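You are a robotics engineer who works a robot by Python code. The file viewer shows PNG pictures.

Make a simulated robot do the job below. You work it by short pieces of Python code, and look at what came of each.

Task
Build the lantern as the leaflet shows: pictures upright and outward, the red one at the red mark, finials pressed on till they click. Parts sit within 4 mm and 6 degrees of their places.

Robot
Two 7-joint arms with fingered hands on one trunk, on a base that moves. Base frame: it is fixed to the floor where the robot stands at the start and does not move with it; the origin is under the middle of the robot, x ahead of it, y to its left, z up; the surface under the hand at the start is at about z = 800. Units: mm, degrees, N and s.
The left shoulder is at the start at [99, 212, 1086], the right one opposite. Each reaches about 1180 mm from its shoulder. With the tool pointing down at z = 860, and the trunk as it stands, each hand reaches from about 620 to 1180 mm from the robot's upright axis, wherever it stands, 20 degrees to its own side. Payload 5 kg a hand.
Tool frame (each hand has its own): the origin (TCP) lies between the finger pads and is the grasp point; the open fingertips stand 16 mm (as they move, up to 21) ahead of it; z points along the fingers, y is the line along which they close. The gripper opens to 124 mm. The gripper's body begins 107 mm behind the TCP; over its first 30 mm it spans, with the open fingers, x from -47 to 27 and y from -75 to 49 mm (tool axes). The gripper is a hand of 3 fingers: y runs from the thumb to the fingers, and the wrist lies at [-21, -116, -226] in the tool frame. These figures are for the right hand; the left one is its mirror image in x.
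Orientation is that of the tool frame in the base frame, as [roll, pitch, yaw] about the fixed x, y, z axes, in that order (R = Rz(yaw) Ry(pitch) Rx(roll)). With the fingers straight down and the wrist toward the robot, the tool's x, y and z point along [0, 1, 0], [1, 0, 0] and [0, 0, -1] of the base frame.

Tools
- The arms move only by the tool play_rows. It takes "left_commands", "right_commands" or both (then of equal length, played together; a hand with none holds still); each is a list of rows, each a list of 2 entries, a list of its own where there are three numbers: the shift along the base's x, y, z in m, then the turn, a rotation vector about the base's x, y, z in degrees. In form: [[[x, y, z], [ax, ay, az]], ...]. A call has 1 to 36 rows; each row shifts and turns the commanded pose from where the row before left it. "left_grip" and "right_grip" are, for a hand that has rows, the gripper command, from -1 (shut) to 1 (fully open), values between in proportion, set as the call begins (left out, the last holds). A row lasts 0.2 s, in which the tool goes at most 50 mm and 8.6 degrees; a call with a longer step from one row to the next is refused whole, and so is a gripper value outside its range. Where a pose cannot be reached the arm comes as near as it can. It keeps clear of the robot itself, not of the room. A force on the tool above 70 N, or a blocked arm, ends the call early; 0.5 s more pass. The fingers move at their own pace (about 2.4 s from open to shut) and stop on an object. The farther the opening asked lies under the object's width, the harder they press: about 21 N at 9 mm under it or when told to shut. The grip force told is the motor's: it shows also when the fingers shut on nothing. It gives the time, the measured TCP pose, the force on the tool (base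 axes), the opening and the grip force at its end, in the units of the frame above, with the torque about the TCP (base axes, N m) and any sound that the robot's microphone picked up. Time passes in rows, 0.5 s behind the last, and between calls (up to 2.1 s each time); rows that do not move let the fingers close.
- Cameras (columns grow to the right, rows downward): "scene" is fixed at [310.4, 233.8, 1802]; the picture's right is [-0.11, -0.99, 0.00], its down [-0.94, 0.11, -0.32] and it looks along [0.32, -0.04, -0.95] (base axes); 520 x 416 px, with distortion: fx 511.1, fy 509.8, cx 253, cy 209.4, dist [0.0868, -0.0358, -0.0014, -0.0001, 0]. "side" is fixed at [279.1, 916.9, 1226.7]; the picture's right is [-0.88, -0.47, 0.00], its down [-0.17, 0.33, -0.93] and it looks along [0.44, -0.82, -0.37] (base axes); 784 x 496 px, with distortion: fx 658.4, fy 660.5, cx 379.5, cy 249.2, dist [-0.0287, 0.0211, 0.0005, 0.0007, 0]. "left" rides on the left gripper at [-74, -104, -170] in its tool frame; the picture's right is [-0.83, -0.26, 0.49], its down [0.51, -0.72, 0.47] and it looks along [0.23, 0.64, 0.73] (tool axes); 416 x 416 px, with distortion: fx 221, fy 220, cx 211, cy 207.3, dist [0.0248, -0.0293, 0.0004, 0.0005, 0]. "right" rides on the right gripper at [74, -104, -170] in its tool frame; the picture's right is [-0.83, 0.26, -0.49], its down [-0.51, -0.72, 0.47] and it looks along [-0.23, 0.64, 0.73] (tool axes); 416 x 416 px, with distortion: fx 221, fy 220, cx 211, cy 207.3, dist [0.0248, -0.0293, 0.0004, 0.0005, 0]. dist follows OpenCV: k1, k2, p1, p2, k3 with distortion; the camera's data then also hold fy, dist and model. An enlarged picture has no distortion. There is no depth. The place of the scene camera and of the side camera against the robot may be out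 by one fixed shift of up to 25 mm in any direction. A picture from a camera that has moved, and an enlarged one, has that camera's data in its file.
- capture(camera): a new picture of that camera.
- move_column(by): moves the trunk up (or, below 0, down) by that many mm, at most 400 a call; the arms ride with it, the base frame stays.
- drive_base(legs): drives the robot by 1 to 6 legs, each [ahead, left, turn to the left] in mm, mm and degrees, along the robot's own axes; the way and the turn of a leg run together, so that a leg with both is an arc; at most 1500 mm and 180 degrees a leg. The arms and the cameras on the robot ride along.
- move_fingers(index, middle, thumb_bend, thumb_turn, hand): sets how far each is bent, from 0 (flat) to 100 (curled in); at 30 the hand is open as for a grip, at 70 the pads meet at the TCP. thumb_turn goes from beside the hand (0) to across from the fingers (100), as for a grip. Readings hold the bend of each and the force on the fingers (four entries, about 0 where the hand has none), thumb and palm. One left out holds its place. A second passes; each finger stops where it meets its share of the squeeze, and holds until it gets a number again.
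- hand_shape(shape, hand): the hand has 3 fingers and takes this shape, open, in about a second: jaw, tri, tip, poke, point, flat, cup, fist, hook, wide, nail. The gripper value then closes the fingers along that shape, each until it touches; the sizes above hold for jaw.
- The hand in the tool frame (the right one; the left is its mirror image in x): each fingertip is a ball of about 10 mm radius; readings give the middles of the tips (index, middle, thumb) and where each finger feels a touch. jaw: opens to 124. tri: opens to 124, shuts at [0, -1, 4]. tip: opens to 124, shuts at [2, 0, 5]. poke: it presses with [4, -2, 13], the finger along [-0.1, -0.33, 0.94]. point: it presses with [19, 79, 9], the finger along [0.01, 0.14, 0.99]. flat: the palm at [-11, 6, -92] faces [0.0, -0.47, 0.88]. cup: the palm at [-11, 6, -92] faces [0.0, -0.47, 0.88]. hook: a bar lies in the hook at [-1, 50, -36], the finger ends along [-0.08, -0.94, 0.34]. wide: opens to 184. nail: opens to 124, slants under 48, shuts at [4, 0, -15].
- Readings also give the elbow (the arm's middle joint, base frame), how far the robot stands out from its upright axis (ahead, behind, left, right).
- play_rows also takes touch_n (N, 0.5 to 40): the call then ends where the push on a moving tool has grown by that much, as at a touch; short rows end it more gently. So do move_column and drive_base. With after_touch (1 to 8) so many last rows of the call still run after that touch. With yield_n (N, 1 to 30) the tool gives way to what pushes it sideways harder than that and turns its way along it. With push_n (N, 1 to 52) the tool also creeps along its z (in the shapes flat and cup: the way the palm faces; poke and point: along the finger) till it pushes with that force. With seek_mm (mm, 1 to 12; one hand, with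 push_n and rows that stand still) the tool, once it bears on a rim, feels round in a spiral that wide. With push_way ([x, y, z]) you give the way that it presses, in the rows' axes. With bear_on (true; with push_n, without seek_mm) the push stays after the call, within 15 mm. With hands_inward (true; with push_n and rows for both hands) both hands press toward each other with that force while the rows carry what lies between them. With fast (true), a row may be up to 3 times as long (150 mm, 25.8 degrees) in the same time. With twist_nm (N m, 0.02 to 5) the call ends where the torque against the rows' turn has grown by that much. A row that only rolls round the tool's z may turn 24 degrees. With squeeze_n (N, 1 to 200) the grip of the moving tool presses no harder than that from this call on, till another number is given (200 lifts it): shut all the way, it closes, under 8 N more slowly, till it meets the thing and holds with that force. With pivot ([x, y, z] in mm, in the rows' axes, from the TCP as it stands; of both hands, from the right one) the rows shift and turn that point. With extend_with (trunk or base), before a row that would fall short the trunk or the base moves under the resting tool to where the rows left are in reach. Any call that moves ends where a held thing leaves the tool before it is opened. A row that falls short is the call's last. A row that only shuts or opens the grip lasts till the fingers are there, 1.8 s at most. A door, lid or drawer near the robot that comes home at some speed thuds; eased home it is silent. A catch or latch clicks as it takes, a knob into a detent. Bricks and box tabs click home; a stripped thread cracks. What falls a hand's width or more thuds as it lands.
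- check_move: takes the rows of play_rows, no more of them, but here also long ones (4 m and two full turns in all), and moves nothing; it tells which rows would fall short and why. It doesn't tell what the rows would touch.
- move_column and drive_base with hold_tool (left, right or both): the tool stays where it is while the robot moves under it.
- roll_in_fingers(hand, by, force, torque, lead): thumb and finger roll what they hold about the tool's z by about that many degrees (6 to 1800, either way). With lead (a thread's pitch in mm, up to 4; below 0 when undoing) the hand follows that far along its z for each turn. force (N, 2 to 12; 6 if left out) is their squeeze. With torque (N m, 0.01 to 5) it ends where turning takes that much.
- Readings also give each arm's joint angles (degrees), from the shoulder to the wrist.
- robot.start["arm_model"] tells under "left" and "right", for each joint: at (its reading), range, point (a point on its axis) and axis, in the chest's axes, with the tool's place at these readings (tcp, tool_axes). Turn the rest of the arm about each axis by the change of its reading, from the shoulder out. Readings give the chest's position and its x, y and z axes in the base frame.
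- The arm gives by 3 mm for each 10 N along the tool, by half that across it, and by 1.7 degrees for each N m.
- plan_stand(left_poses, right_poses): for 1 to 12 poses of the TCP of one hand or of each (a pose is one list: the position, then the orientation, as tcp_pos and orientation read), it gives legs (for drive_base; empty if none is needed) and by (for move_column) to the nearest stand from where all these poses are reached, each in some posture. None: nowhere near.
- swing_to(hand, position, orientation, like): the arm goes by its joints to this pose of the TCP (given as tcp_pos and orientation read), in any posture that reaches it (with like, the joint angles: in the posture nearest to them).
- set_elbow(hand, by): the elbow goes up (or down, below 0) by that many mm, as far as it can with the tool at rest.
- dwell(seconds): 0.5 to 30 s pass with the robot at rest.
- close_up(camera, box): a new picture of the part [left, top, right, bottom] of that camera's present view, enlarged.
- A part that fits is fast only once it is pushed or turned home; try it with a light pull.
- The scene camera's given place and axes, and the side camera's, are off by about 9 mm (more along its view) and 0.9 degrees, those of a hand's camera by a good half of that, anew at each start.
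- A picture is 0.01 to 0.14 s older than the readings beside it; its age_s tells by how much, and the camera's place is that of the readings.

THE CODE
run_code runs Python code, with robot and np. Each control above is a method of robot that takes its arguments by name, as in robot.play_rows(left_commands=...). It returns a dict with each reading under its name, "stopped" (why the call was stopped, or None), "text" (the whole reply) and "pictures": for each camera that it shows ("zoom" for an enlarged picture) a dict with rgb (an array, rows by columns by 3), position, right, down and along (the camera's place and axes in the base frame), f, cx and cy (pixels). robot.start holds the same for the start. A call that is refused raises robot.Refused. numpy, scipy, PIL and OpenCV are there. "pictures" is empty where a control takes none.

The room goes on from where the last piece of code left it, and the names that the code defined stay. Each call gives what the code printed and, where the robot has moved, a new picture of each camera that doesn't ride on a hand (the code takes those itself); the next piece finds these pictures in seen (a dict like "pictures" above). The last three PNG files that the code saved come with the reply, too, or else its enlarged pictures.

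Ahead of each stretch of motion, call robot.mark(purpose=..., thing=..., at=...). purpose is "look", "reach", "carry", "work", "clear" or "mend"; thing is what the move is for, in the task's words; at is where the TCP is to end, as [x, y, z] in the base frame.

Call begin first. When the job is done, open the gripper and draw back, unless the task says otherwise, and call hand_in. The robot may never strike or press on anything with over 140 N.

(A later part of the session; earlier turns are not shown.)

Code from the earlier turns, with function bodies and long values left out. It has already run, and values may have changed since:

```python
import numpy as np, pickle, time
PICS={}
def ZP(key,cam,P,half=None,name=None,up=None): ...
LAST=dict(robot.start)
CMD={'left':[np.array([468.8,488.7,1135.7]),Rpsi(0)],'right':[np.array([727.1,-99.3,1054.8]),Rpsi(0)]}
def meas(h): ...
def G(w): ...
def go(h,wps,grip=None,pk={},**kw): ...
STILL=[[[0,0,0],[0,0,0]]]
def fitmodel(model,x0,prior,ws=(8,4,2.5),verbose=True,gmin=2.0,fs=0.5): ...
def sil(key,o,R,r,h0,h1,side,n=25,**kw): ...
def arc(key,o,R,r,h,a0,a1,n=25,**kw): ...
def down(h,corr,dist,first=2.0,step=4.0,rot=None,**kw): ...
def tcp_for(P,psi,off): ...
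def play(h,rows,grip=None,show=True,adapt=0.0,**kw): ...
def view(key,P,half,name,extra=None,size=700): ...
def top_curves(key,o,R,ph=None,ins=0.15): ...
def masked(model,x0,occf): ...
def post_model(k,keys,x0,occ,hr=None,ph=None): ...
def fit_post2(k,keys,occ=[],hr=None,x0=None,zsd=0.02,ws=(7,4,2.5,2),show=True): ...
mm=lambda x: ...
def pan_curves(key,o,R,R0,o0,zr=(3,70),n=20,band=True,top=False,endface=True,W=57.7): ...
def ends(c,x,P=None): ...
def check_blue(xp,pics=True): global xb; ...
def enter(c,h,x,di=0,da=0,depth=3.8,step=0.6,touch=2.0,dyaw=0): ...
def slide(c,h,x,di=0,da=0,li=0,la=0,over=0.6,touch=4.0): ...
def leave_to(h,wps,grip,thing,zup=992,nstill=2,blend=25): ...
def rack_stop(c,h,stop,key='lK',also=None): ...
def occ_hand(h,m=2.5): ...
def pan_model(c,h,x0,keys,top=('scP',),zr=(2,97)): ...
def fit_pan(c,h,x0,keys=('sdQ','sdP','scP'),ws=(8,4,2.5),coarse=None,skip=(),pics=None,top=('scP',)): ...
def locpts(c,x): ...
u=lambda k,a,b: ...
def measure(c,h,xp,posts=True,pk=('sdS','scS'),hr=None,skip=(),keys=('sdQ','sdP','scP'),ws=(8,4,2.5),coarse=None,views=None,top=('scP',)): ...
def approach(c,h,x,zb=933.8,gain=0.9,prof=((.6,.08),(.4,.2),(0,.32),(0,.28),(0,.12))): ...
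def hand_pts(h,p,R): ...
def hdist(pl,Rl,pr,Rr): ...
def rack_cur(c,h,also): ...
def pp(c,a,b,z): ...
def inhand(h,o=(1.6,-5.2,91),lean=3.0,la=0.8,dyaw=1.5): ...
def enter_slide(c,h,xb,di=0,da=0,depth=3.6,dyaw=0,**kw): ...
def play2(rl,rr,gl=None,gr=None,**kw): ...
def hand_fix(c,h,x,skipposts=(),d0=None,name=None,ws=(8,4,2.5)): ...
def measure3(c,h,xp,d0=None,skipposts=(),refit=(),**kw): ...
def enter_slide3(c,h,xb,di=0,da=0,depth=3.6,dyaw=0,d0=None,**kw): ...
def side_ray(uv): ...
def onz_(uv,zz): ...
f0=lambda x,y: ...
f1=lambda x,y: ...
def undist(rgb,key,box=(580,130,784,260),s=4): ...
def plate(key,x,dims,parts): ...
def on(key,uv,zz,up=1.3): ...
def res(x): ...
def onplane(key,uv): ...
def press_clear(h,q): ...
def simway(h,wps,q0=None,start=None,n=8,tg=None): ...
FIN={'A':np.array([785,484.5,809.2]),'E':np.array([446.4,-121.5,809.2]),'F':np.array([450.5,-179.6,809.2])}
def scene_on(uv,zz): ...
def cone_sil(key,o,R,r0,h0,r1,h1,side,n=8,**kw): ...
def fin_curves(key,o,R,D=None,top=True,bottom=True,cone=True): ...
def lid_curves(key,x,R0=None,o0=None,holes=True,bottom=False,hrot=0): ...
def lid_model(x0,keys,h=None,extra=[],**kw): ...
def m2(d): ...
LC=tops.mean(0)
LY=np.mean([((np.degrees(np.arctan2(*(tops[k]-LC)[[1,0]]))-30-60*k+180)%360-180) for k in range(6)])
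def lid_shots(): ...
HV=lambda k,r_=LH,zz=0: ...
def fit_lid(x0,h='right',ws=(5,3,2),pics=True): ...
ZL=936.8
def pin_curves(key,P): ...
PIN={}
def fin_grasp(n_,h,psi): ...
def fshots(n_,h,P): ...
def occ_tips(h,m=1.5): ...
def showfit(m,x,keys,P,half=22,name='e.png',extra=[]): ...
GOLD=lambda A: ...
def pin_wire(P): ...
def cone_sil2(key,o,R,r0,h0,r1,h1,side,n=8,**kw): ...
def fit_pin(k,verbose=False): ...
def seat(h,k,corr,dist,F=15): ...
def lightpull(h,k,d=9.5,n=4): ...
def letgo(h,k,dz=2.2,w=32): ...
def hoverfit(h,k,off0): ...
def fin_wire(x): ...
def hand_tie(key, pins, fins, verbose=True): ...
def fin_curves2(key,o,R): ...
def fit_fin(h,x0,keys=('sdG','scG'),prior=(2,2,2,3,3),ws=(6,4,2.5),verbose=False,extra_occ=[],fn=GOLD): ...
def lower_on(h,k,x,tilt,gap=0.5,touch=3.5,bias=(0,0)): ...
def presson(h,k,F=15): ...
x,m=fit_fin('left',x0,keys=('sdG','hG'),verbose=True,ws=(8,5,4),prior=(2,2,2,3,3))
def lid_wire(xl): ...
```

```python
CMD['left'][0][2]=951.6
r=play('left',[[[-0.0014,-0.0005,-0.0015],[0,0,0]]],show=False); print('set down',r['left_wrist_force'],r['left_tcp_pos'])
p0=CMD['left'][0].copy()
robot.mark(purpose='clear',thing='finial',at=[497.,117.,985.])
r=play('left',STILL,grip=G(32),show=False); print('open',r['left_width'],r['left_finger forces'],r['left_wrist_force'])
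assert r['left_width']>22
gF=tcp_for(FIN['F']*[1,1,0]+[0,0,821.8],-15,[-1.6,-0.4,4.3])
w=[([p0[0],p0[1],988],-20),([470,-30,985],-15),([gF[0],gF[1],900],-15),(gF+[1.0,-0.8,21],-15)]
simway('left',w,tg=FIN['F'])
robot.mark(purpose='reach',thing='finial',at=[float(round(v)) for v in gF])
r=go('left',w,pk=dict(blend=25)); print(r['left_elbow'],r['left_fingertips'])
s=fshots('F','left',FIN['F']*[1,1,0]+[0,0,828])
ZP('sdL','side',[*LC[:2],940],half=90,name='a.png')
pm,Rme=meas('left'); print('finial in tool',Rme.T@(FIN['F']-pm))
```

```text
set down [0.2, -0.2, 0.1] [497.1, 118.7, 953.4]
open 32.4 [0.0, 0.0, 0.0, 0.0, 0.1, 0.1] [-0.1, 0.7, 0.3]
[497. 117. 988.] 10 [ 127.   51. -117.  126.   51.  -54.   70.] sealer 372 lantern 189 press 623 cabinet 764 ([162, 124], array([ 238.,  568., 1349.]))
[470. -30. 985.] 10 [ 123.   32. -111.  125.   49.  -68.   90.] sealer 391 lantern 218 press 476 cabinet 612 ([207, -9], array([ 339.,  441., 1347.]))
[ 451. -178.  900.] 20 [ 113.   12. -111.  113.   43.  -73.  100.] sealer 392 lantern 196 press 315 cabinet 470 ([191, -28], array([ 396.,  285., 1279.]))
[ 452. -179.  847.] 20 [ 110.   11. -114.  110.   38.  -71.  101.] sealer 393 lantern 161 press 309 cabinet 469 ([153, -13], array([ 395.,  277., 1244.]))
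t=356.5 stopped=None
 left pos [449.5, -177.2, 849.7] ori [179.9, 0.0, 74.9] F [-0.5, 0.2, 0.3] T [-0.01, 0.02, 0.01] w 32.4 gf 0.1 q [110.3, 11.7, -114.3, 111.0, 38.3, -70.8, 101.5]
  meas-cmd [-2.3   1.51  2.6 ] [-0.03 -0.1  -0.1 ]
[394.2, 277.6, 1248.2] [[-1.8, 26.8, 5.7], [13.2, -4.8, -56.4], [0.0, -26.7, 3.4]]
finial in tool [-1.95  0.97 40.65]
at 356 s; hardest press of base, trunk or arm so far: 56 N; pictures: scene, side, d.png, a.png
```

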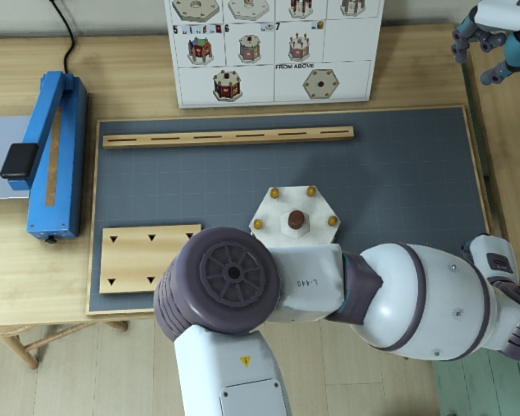

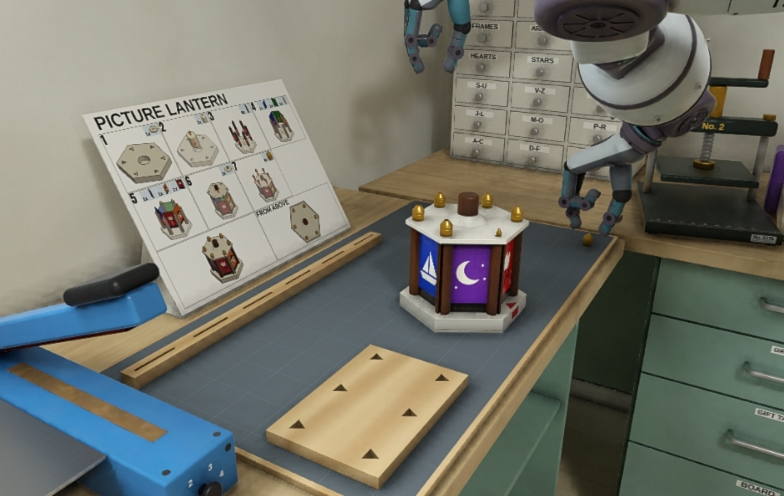

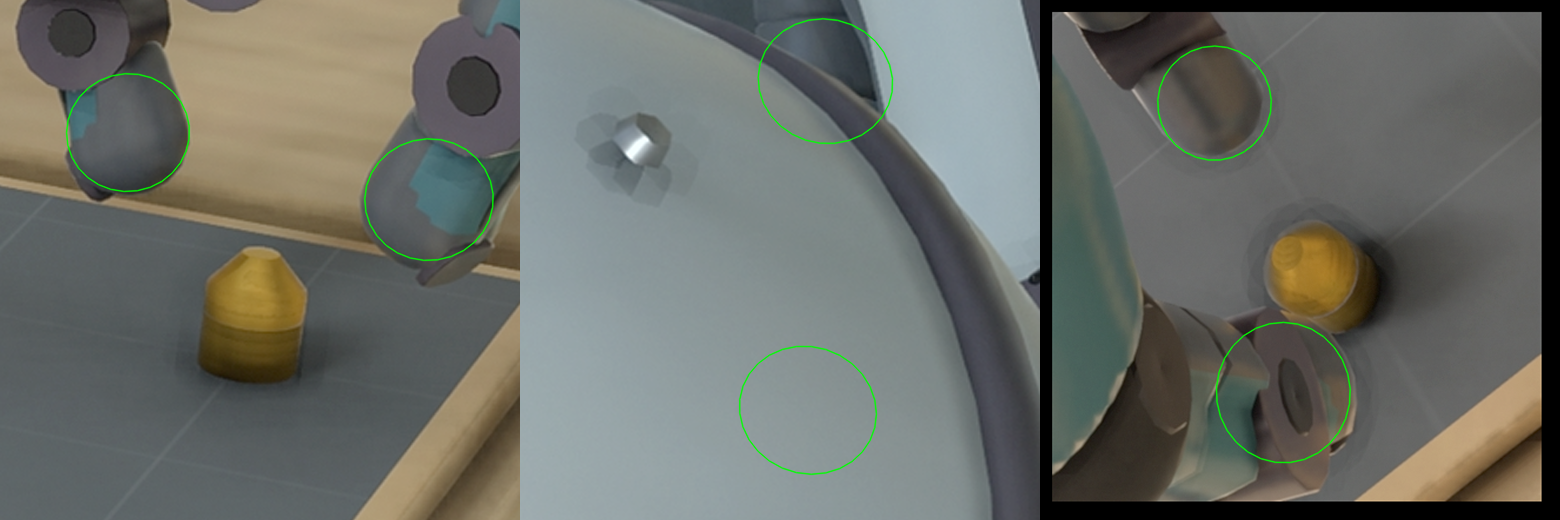

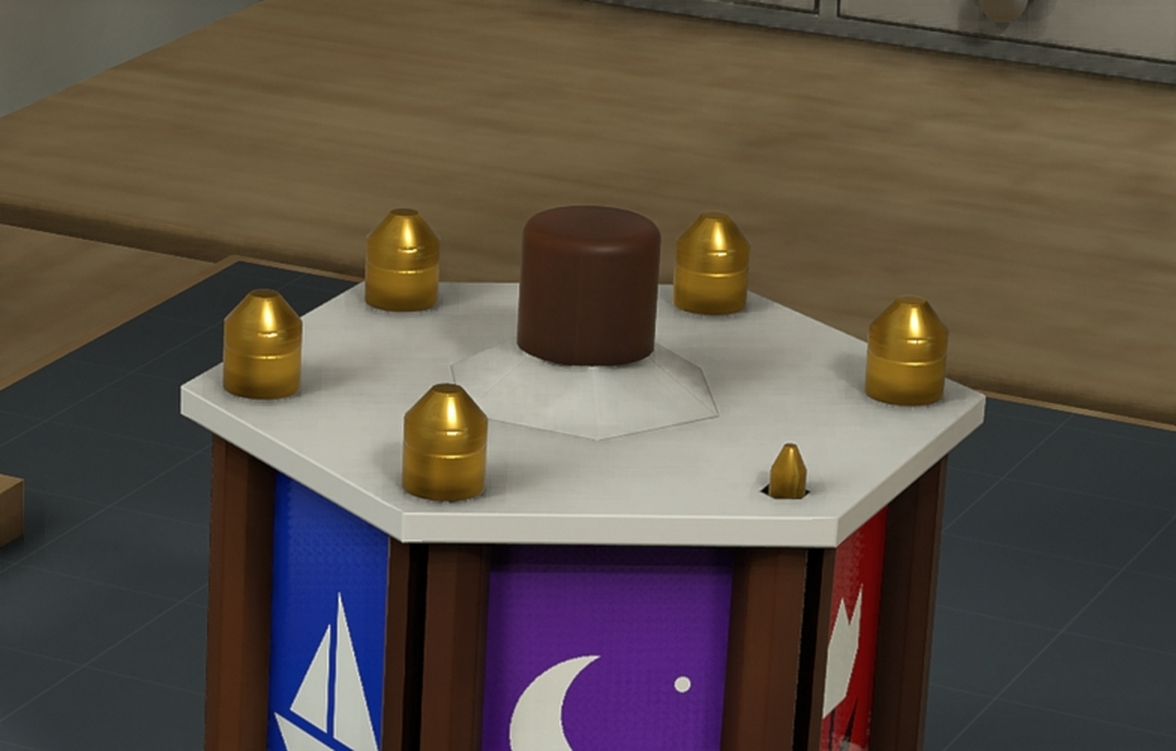

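```python
r=down('left',(1.3,-0.7),22.8,first=5,step=4.5,touch_n=4)
print(r['left_fingertips'],r['left_finger forces'])
s=fshots('F','left',FIN['F']*[1,1,0]+[0,0,820])
pm,Rme=meas('left'); print('finial in tool',Rme.T@(FIN['F']-pm))
```

```text
t=358.0 stopped=None
 left pos [451.7, -178.2, 826.4] ori [179.9, 0.0, 74.9] F [0.4, -0.4, -0.6] T [0.02, -0.04, 0.0] w 32.4 gf 0.0 q [108.0, 11.2, -114.9, 109.2, 36.3, -70.1, 101.4]
  meas-cmd [-1.4   1.21  2.1 ] [-0.03 -0.1  -0.1 ]
[[-1.8, 26.8, 5.7], [13.2, -4.8, -56.4], [0.0, -26.7, 3.4]] [0.1, 0.0, 0.0, 0.0, 0.0, 0.0]
finial in tool [-1.55 -1.37 17.35]
at 358 s; hardest press of base, trunk or arm so far: 56 N; pictures: scene, side, d.png
```

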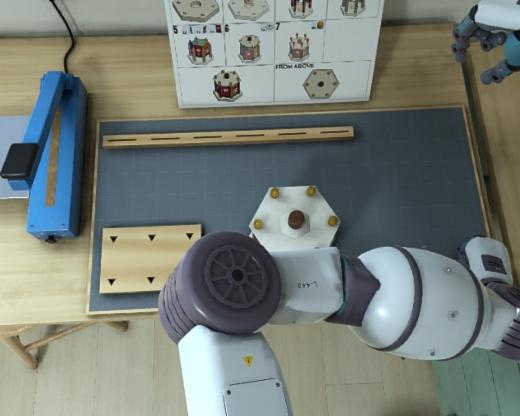

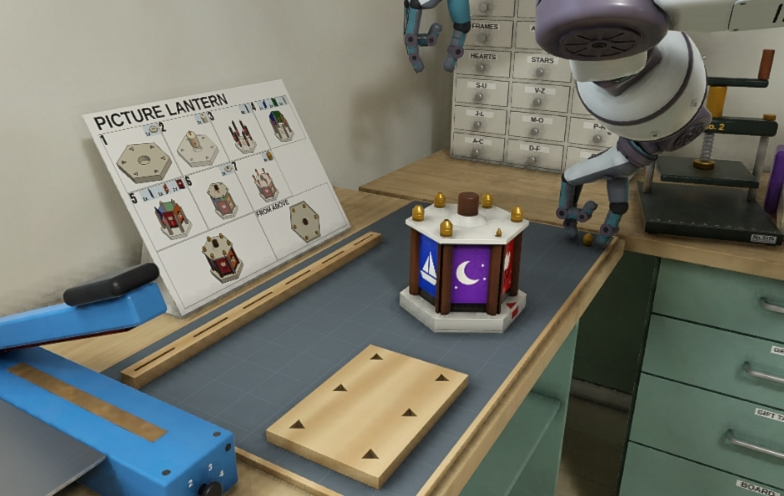

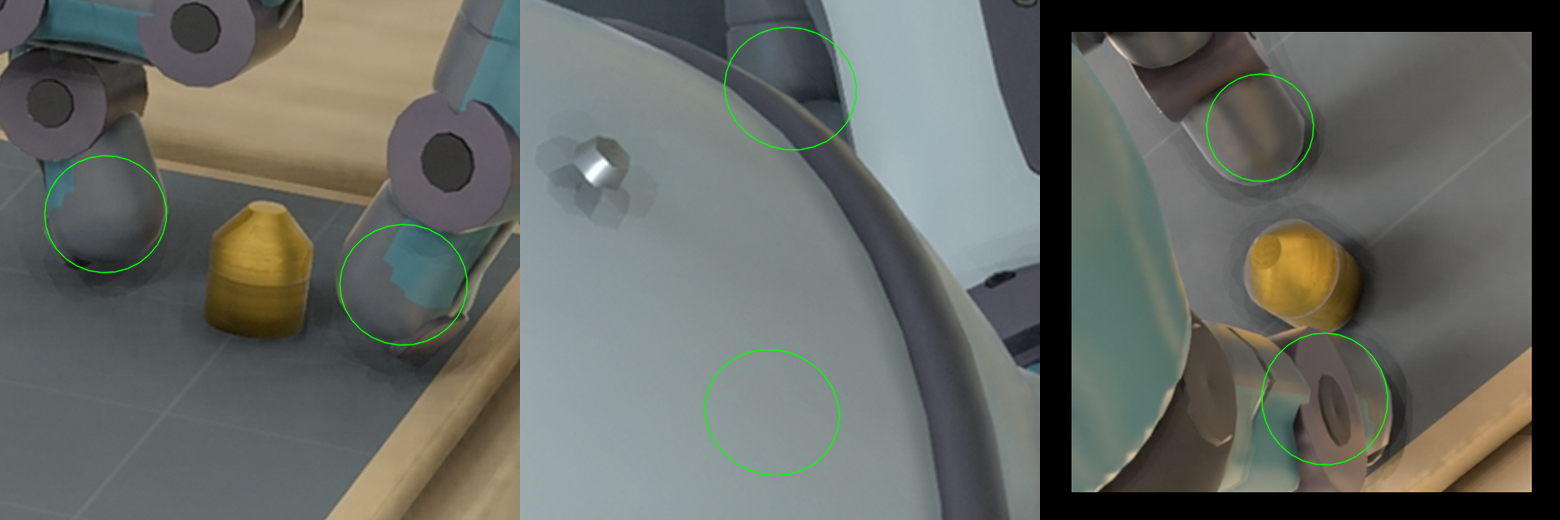

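```python
r=play('left',[[[-0.0005,0.0003,-0.0006],[0,0,0]]]+STILL*7,grip=G(7))
print(r['left_fingertips'],r['left_finger forces'],r.get('left_touch'))
s=fshots('F','left',FIN['F']*[1,1,0]+[0,0,820])
pm,Rme=meas('left'); print('finial in tool',Rme.T@(FIN['F']-pm))
ZP('sdP','side',PIN[2],half=65)
def mod2(x):
    o=np.array([x[0],x[1],x[2]-9.25]); I=np.eye(3)
    return [sil('sdP',o,I,3.4,1.0,3.6,s,5,along=1) for s in (1,-1)]+cone_sil2('sdP',o,I,3.4,3.85,1.4,9.25,1,6)+cone_sil2('sdP',o,I,3.4,3.85,1.4,9.25,-1,6)+[arc('sdP',o,I,1.4,9.25,130,230,5,along=0)]
x,sd,f=fitmodel(mod2,PIN[2],[1,1,0.1],ws=(4,2.5),verbose=False); print('pin 2',x,x-PIN[2]); PIN[2]=x
p0=CMD['left'][0].copy()
for psi in (5,15,25):
    print(psi); simway('left',[([p0[0],p0[1],890],-15),([455,-20,985],-5),([PIN[2][0]-10,PIN[2][1]-20,995],psi),(PIN[2]+[0,0,20],psi),(PIN[2]+[0,0,6],psi)],tg=PIN[2])
```

```text
t=360.3 stopped=None
 left pos [452.6, -176.8, 826.4] ori [179.9, 0.0, 74.9] F [0.0, 0.2, 0.8] T [0.06, 0.0, 0.0] w 12.6 gf 13.3 q [108.0, 11.3, -115.0, 109.2, 36.2, -70.1, 101.5]
  meas-cmd [-0.    2.31  2.7 ] [-0.03 -0.1  -0.1 ]
[[-4.4, 13.3, 5.3], [11.8, -1.7, -71.2], [0.4, -17.5, 3.0]] [11.7, 0.0, 0.0, 0.0, 11.3, 0.1] [[-3.3, 8.2, 4.9], None, [-0.4, -8.0, 3.2]]
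finial in tool [-3.14 -1.88 17.35]
pin 2 [499.37 181.06 946.01] [ 0.6  -0.24  0.01]
5
[ 453. -179.  890.] 20 [ 113.   12. -112.  112.   42.  -72.  100.] sealer 391 lantern 152 press 306 cabinet 468 ([201, -1], array([ 393.,  284., 1271.]))
[455. -20. 985.] 10 [ 122.   32. -110.  127.   49.  -76.  100.] sealer 390 lantern 196 press 334 cabinet 488 ([212, 2], array([ 340.,  435., 1340.]))
[489. 161. 995.] 10 [ 126.   53. -114.  129.   49.  -72.   92.] sealer 397 lantern 234 press 491 cabinet 628 ([183, 20], array([ 229.,  574., 1341.]))
[499. 181. 966.] 10 [ 124.   54. -116.  127.   45.  -69.   91.] sealer 380 lantern 206 press 627 cabinet 764 ([160, 12], array([ 221.,  583., 1326.]))
[499. 181. 952.] 10 [ 122.   54. -116.  127.   44.  -68.   92.] sealer 374 lantern 195 press 637 cabinet 780 ([151, 15], array([ 224.,  581., 1319.]))
15
[ 453. -179.  890.] 20 [ 113.   12. -112.  112.   42.  -72.  100.] sealer 391 lantern 152 press 306 cabinet 468 ([201, -1], array([ 393.,  284., 1271.]))
[455. -20. 985.] 10 [ 122.   32. -110.  127.   49.  -76.  100.] sealer 390 lantern 196 press 334 cabinet 488 ([212, 2], array([ 340.,  435., 1340.]))
[489. 161. 995.] 10 [ 125.   50. -113.  129.   50.  -79.  101.] sealer 399 lantern 233 press 488 cabinet 626 ([186, 26], array([ 246.,  559., 1340.]))
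[499. 181. 966.] 10 [ 123.   52. -115.  127.   46.  -76.  100.] sealer 381 lantern 204 press 607 cabinet 744 ([163, 17], array([ 238.,  569., 1325.]))
[499. 181. 952.] 10 [ 122.   51. -115.  127.   45.  -76.  101.] sealer 375 lantern 192 press 616 cabinet 760 ([155, 19], array([ 240.,  567., 1319.]))
25
[ 453. -179.  890.] 20 [ 113.   12. -112.  112.   42.  -72.  100.] sealer 391 lantern 152 press 306 cabinet 468 ([201, -1], array([ 393.,  284., 1271.]))
[455. -20. 985.] 10 [ 122.   32. -110.  127.   49.  -76.  100.] sealer 390 lantern 196 press 334 cabinet 488 ([212, 2], array([ 340.,  435., 1340.]))
[489. 161. 995.] 10 [ 124.   47. -112.  128.   52.  -86.  111.] sealer 400 lantern 232 press 486 cabinet 623 ([188, 28], array([ 262.,  543., 1339.]))
[499. 181. 966.] 10 [ 122.   49. -114.  126.   48.  -83.  110.] sealer 381 lantern 202 press 588 cabinet 723 ([166, 20], array([ 254.,  553., 1325.]))
[499. 181. 952.] 10 [ 121.   49. -114.  126.   47.  -83.  110.] sealer 375 lantern 190 press 596 cabinet 739 ([157, 22], array([ 257.,  552., 1318.]))
at 360 s; hardest press of base, trunk or arm so far: 56 N; pictures: scene, side, d.png
```

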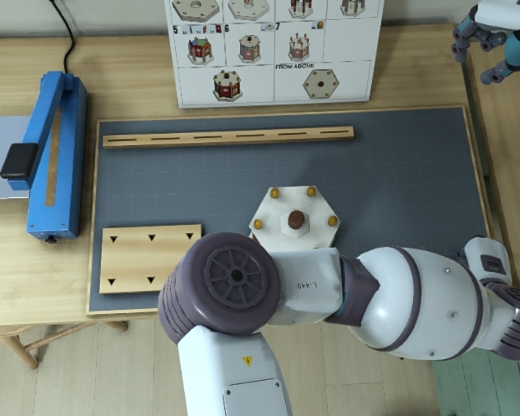

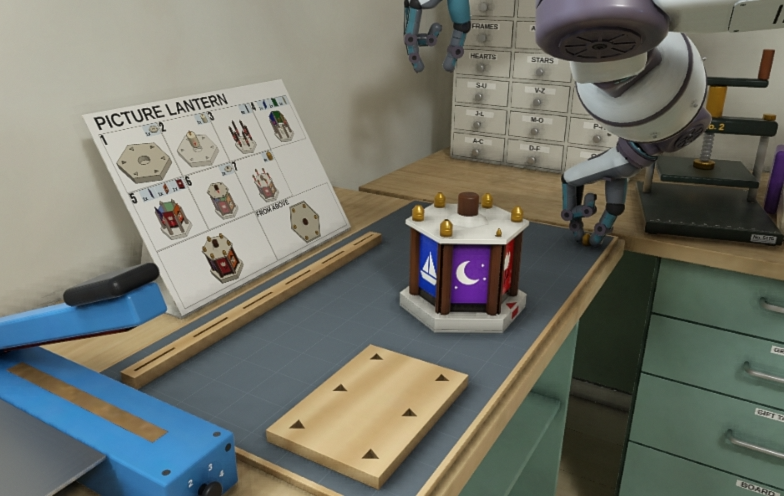

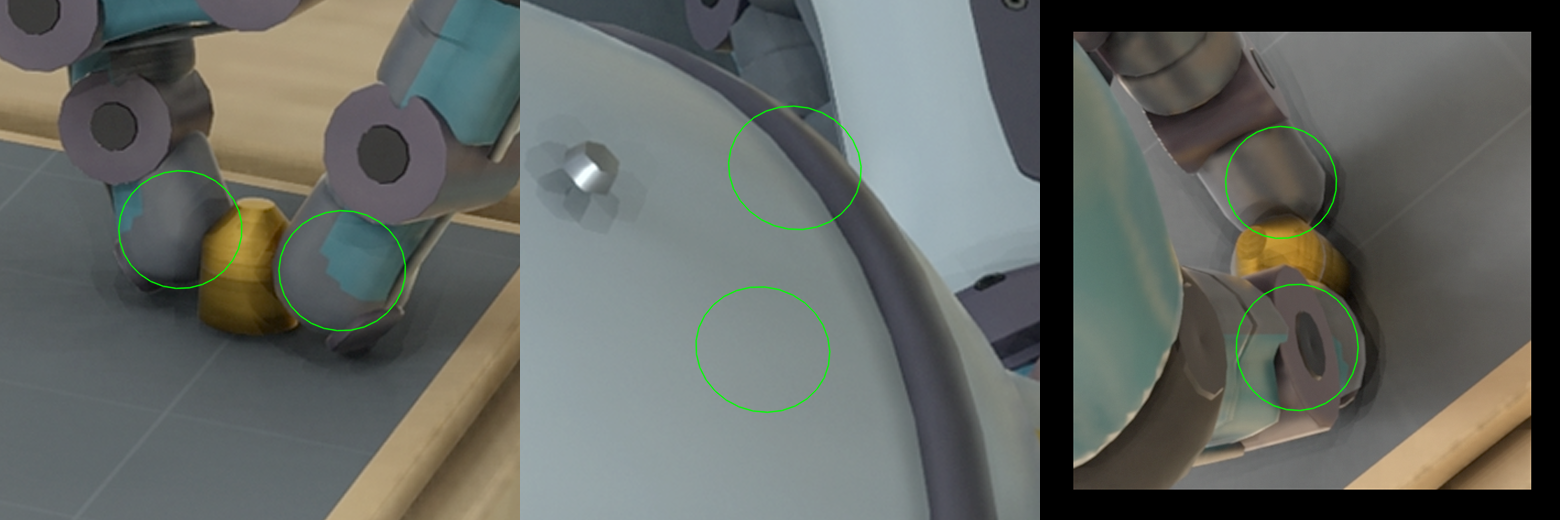

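```python
tgt=PIN[2]+[1.6,0.1,19.6]; print(tgt)
w=[([p0[0],p0[1],890],-15),([455,-20,988],-5),([tgt[0]-8,tgt[1]-20,996],8),(tgt,8)]
robot.mark(purpose='carry',thing='finial',at=[float(round(v)) for v in tgt])
r=go('left',w,pk=dict(blend=25))
print(LAST['left_fingertips'],LAST['left_finger forces'],LAST.get('left_touch'))
s=fshots('D','left',PIN[2]+[0,0,8])
pm,Rme=meas('left'); x0=[*(pm+Rme@[-1.5,-0.5,16.6]),0,0]
x,m=fit_fin('left',x0,keys=('sdG','hG'),verbose=True,ws=(8,5,4),prior=(2,2,2,3,3))
showfit(m,x,('sdG','scG','hG'),PIN[2]+[0,0,8],half=22,extra=pin_wire(PIN[2])+fin_wire(x))
print('off from pin',x[:3]-PIN[2],'in tool',Rme.T@(x[:3]-pm))
ZP('hW','left',[*PIN[2][:2],940],half=90,up=2); PICS['hW']['stop']=PICS['hG']['stop']
ZP('sdL','side',[*LC[:2],945],half=80); xl=np.array([*LC[:2],ZL,0,0,LY])
m=lid_model(xl,('sdL',),'left',bottom=True); xl,sd,f=fitmodel(m,xl,[.5,.3,.1,.1,.1,.5],ws=(5,2.5),verbose=False); print(xl,sd)
view('hW',[*PIN[2][:2],940],70,'a.png',lid_wire(xl)+pin_wire(PIN[2]),780)
```

```text
[500.97 181.16 965.61]
t=363.6 stopped=None
 left pos [500.9, 183.1, 968.3] ori [179.8, -0.1, 98.0] F [-0.3, 0.1, -0.5] T [-0.03, -0.05, 0.03] w 11.1 gf 11.1 q [122.9, 53.6, -115.4, 127.5, 45.1, -71.0, 93.6]
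  meas-cmd [-0.07  1.94  2.69] [ 0.13 -0.18 -0.  ]
[[-2.9, 13.9, 5.0], [11.8, -1.7, -71.2], [-2.4, -15.9, 2.8]] [10.0, 0.0, 0.1, 0.1, 9.9, 0.0] [[-1.8, 8.5, 5.2], None, [-1.2, -8.1, 3.9]]
    sdG sil+1 0/5 in med 2.52
    sdG sil-1 9/14 in med 0.58
    sdG cone+1 0/5 in med 2.82
    sdG cone-1 5/8 in med -0.49
    sdG arc0 11/16 in med 0.55
    sdG arc20 2/10 in med 1.54
    hG sil+1 6/10 in med -0.22
    hG arc0 7/8 in med -0.30
    hG arc14 3/11 in med -0.06
    hG arc20 1/12 in med -1.37
finial [500.   181.17 952.27   3.34  -0.43] sd [0.06 0.07 0.05 0.36 0.45]
off from pin [0.63 0.11 6.26] in tool [-1.81 -1.22 16.02]
[554.99 145.06 936.79  -0.01  -0.11  -3.08] [0.09 0.21 0.08 0.02 0.03 0.06]
at 364 s; hardest press of base, trunk or arm so far: 56 N; pictures: scene, side, d.png, e.png, a.png
```

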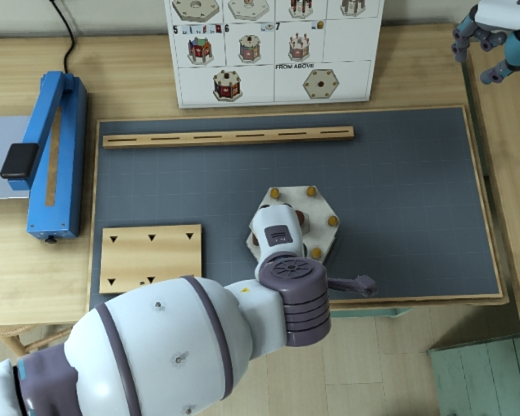

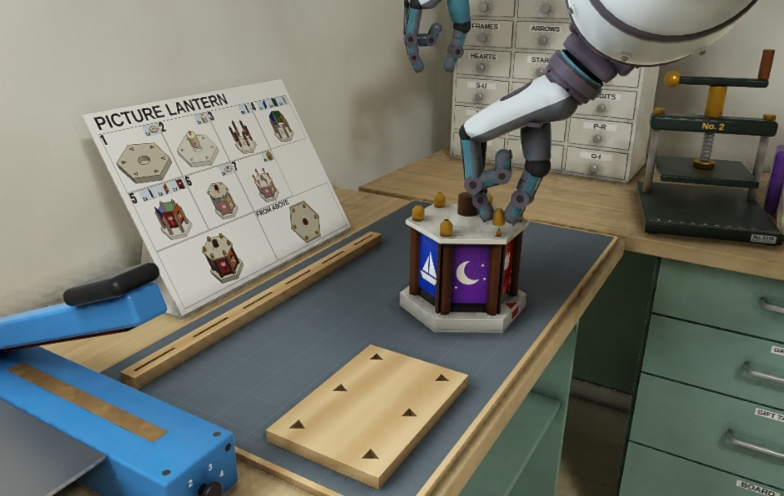

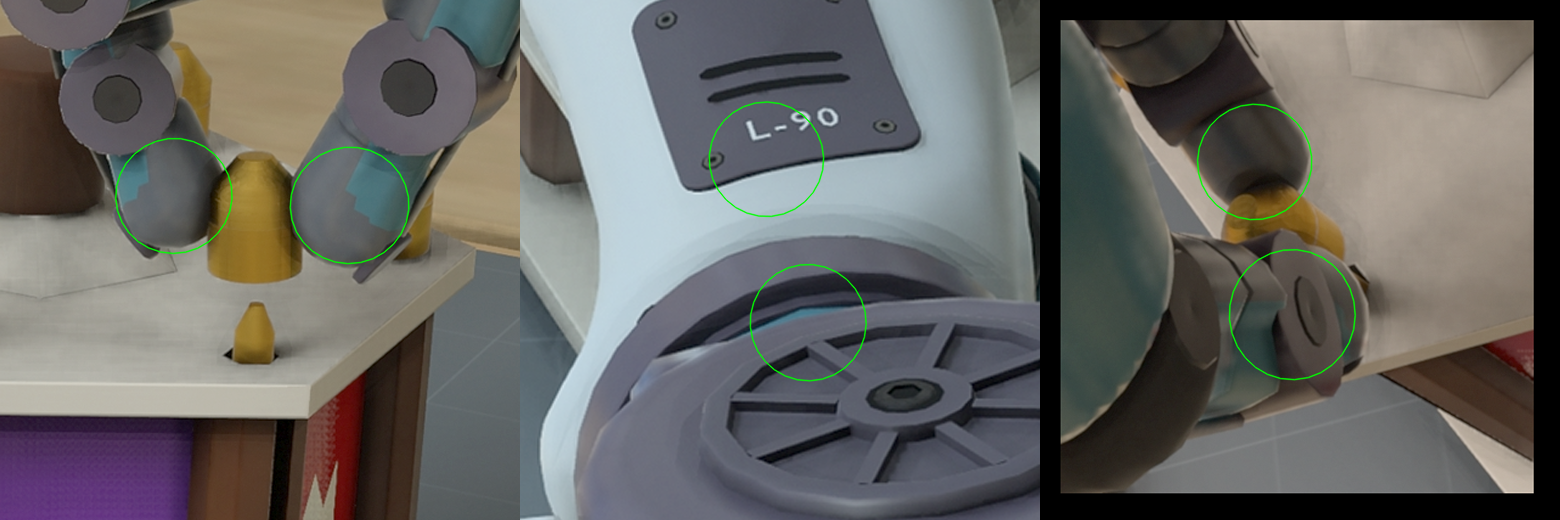

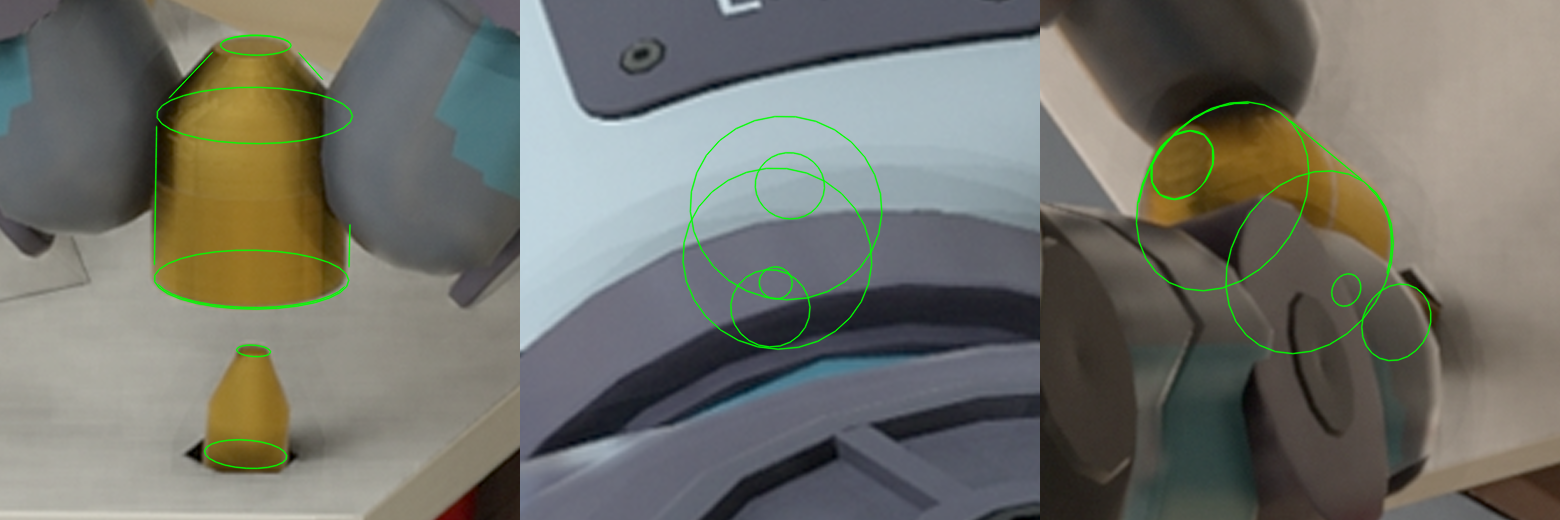

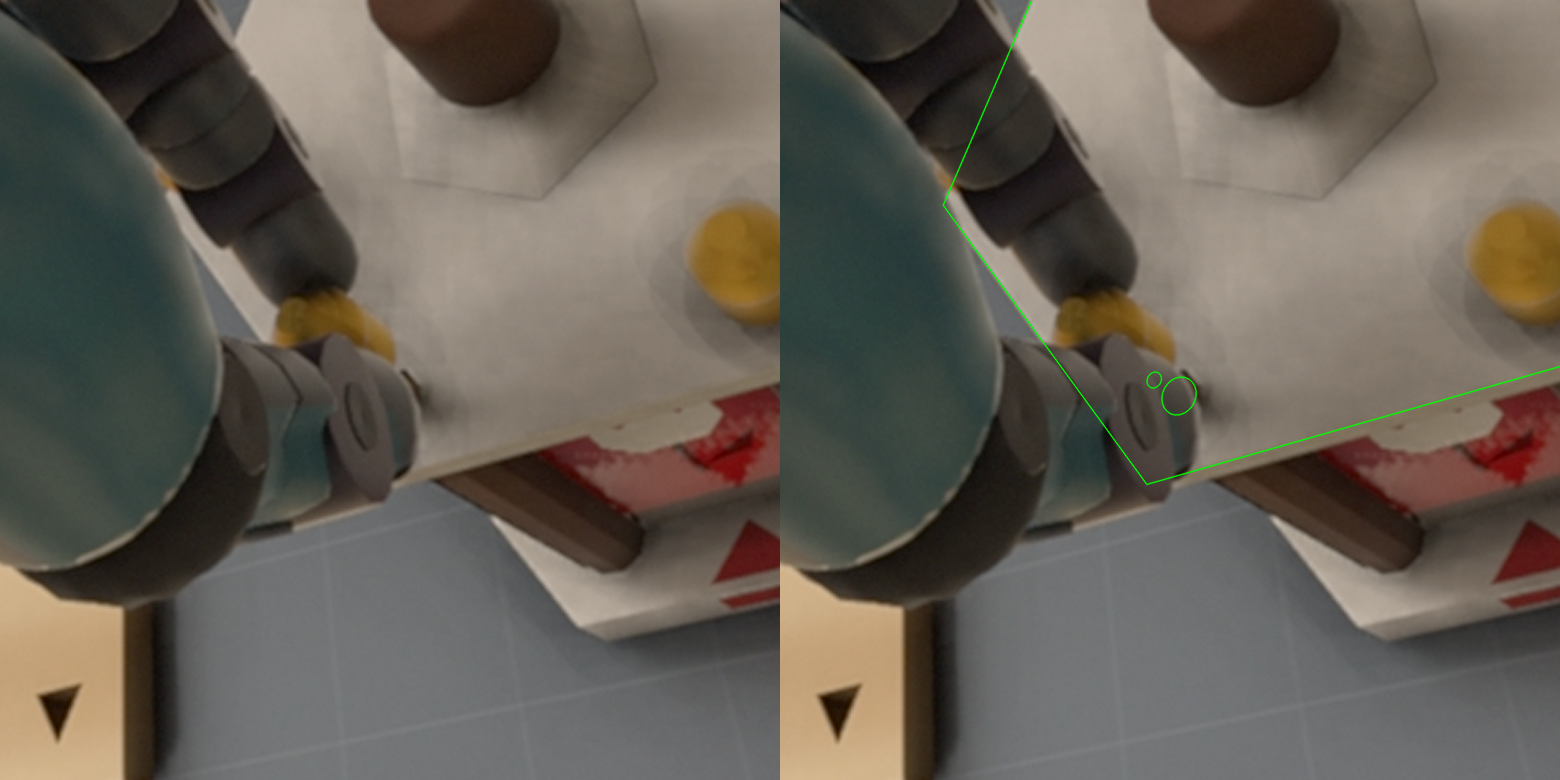

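```python
r=lower_on('left',2,x,(1.5,-0.2),gap=0.7,touch=3.0,bias=(-0.3,0))
```

```text
[[-0.0012778513440768505, -6.345717787485228e-05, -0.002479182286135142], [-0.2000000000000027, -1.4999999999999971, 2.019141522106336e-17]] 12.270466316937974
t=365.5 stopped=None
 left pos [498.8, 182.0, 953.5] ori [178.3, 0.3, 98.0] F [0.5, -0.3, 1.8] T [0.0, 0.03, -0.01] w 12.4 gf 12.7 q [120.8, 53.8, -115.7, 127.9, 41.0, -70.9, 95.7]
  meas-cmd [-0.89  0.9   2.64] [ 0.14 -0.23  0.01]
[[-2.9, 13.9, 5.0], [11.8, -1.7, -71.2], [-1.1, -15.5, 3.2]] [11.7, 0.1, 0.0, 0.0, 11.8, 0.0] [[-0.6, 7.9, 5.6], None, [-1.2, -8.1, 4.6]]
finial [498.29 180.92 937.48   1.95  -0.13] sd [0.12 0.35 0.14 0.39 0.48]
over lid 0.6842498451443362
at 365 s; hardest press of base, trunk or arm so far: 56 N; pictures: scene, side, d.png
```

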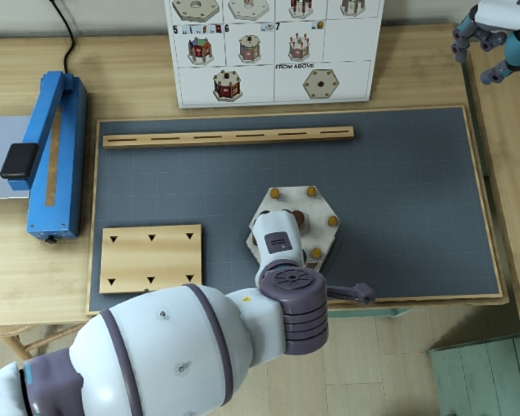

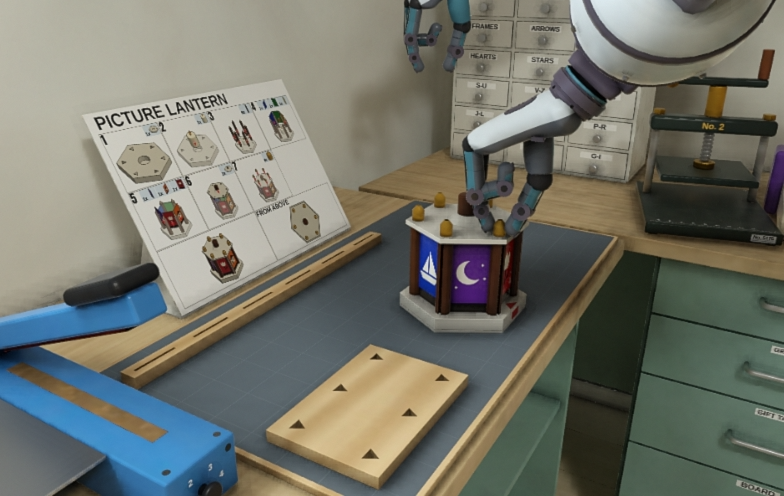

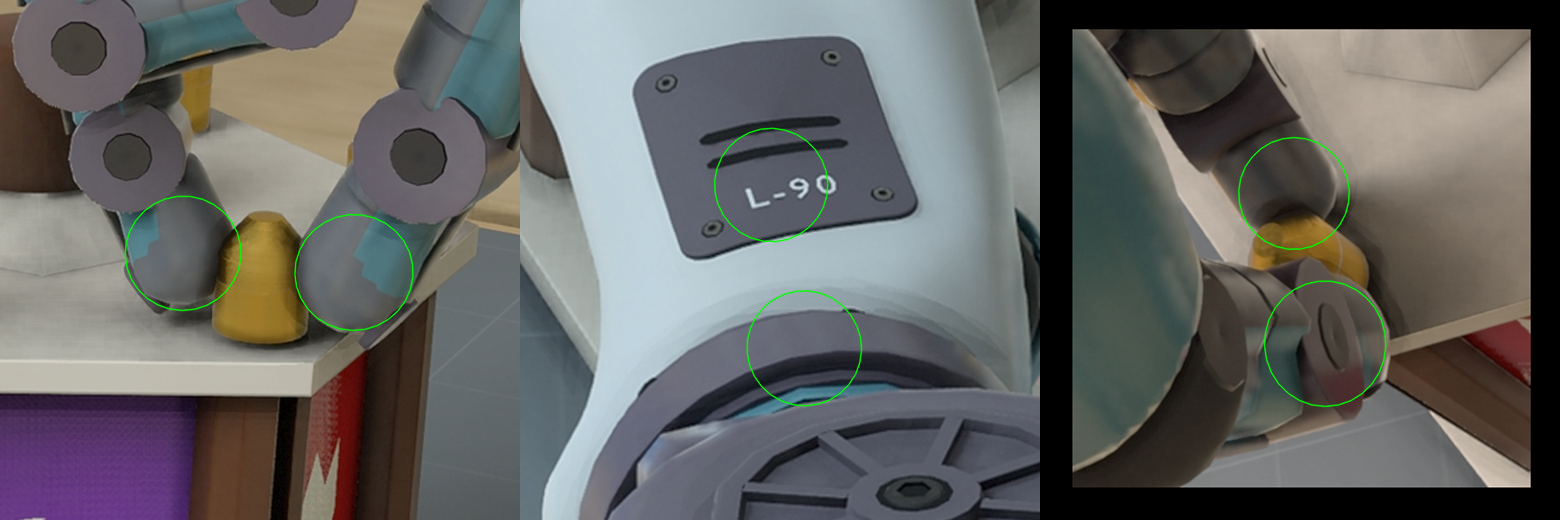

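```python
r=presson('left',2)
```

```text
t=366.6 stopped=None
 left pos [499.1, 182.6, 951.5] ori [177.7, 0.4, 97.9] F [-0.1, 1.2, 15.0] T [0.01, -0.08, 0.04] w 12.8 gf 13.7 q [120.2, 53.8, -115.5, 127.8, 40.1, -70.9, 96.0]
  meas-cmd [-0.59  1.5   0.  ] [ 0.12 -0.83 -0.09]
   heard snap
[[-2.9, 13.9, 5.0], [11.8, -1.7, -71.2], [-1.1, -15.5, 3.2]] [21.9, 0.0, 0.1, 0.0, 14.1, 0.0] [[-2.0, 9.4, 8.2], None, [-0.1, -9.5, 2.7]] heard snap
finial [503.94 164.13 930.41   0.18  -0.03] sd [0.54 1.65 0.61 0.41 0.46]
over lid -6.393756795104878
at 367 s; hardest press of base, trunk or arm so far: 56 N; pictures: scene, side, d.png
```

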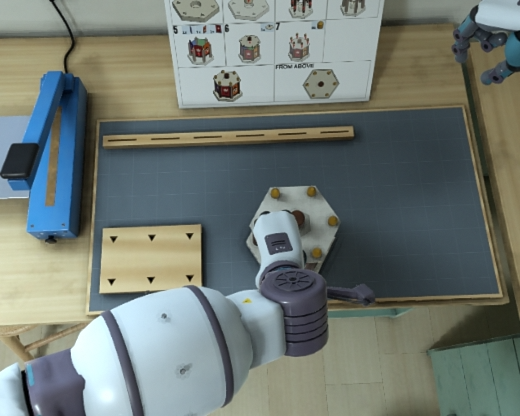

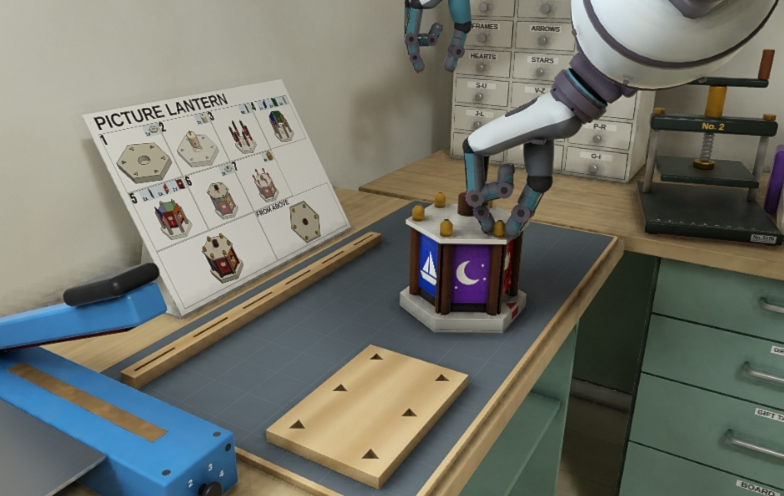

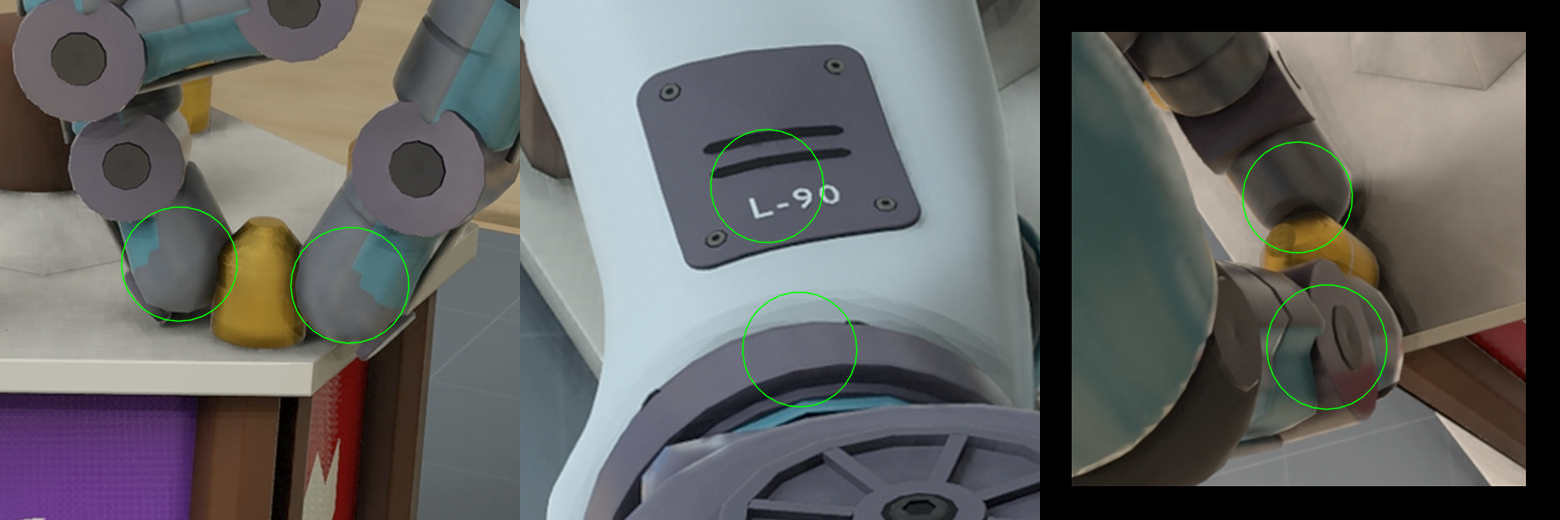

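```python
r=lightpull('left',2,d=10.6)
```

```text
t=368.0 stopped=None
 left pos [499.5, 183.1, 955.4] ori [178.2, 0.2, 97.9] F [1.2, -0.3, -3.5] T [-0.01, -0.03, 0.02] w 12.5 gf 13.6 q [120.5, 54.0, -115.1, 128.0, 41.0, -71.3, 95.4]
  meas-cmd [-0.19  2.   -6.7 ] [ 0.25 -0.31 -0.09]
mean force [0.52, -0.13, -3.36] rose 3.8999999999999773 [11.4, 0.0, 0.0, 0.1, 11.4, 0.0]
finial [504.58 162.76 931.47   0.12  -0.01] sd [0.54 1.64 0.6  0.39 0.46]
-5.334932950693428
at 368 s; hardest press of base, trunk or arm so far: 56 N; pictures: scene, side, d.png
```

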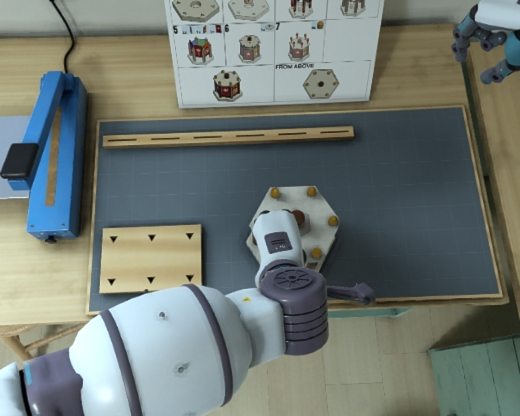

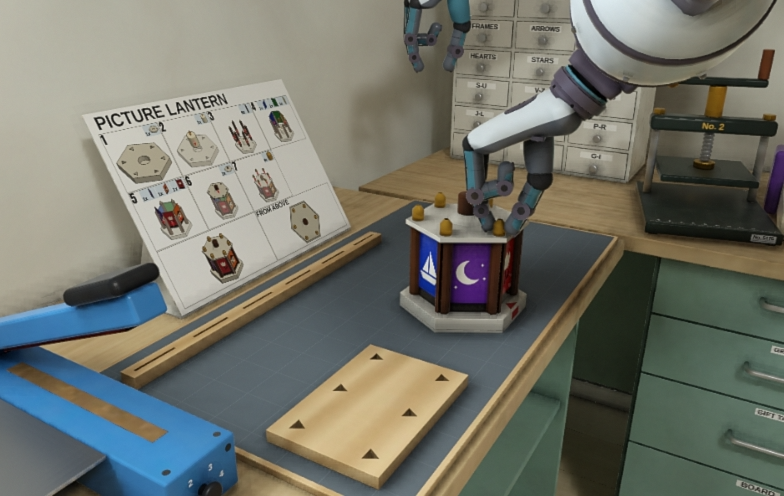

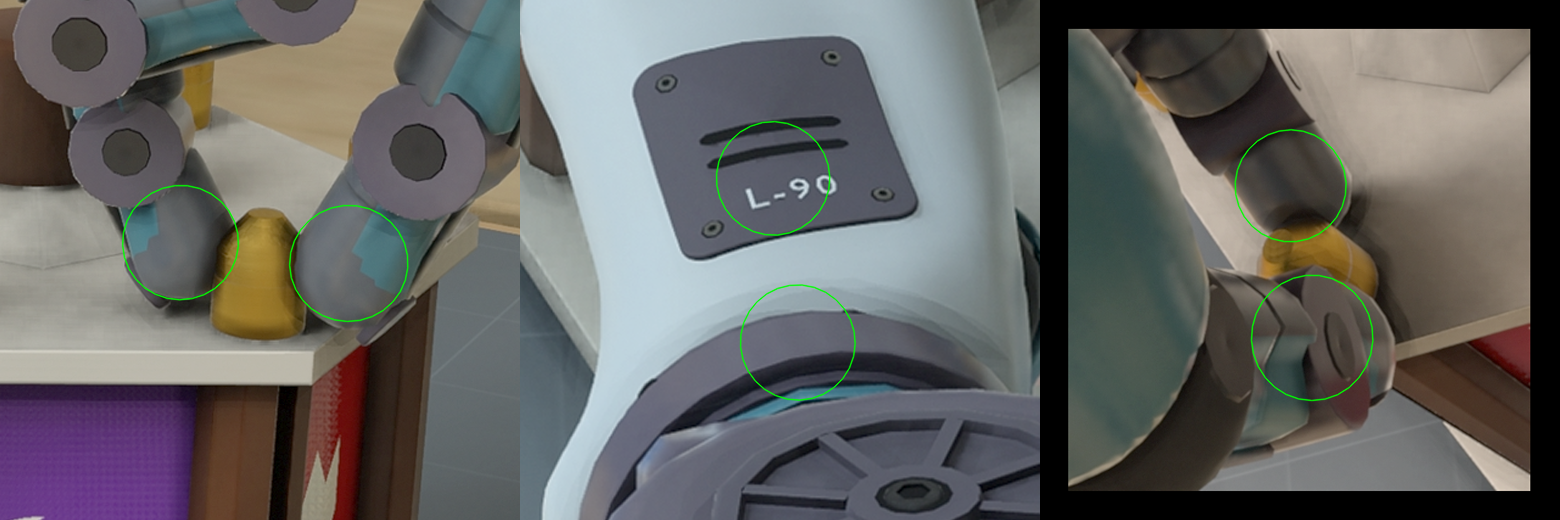

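```python
CMD['left'][0][2]=953.5
r=play('left',[[[0,0,-0.0019],[0,0,0]]]*2+STILL*2); print(r['left_mean force'])
s=fshots('D','left',PIN[2]+[0,0,4])
p0=CMD['left'][0].copy()
wL=[([p0[0],p0[1],1000],8),([560,330,1070],15),([600,420,1110],20)]
simway('left',wL,tg=LC)
```

```text
t=368.9 stopped=None
 left pos [498.7, 182.0, 952.8] ori [178.2, 0.2, 97.9] F [1.1, -0.5, -0.8] T [0.02, -0.03, 0.01] w 13.0 gf 14.6 q [120.2, 54.0, -115.1, 128.0, 40.7, -71.2, 95.5]
  meas-cmd [-0.99  0.9   3.1 ] [ 0.25 -0.31 -0.09]
[0.19, -0.38, 0.12]
[ 500.  181. 1000.] 10 [ 125.   54. -113.  128.   49.  -73.   92.] sealer 376 lantern 198 press 632 cabinet 774 ([186, 39], array([ 221.,  583., 1338.]))
[ 560.  330. 1070.] 10 [ 132.   66. -112.  119.   59.  -69.   74.] sealer 375 lantern 243 press 661 cabinet 793 ([183, 88], array([ 136.,  636., 1350.]))
[ 600.  420. 1110.] 20 [ 135.   69. -111.  109.   64.  -69.   65.] sealer 343 lantern 320 press 748 cabinet 917 ([178, 168], array([ 115.,  646., 1353.]))
at 369 s; hardest press of base, trunk or arm so far: 56 N; pictures: scene, side, d.png
```

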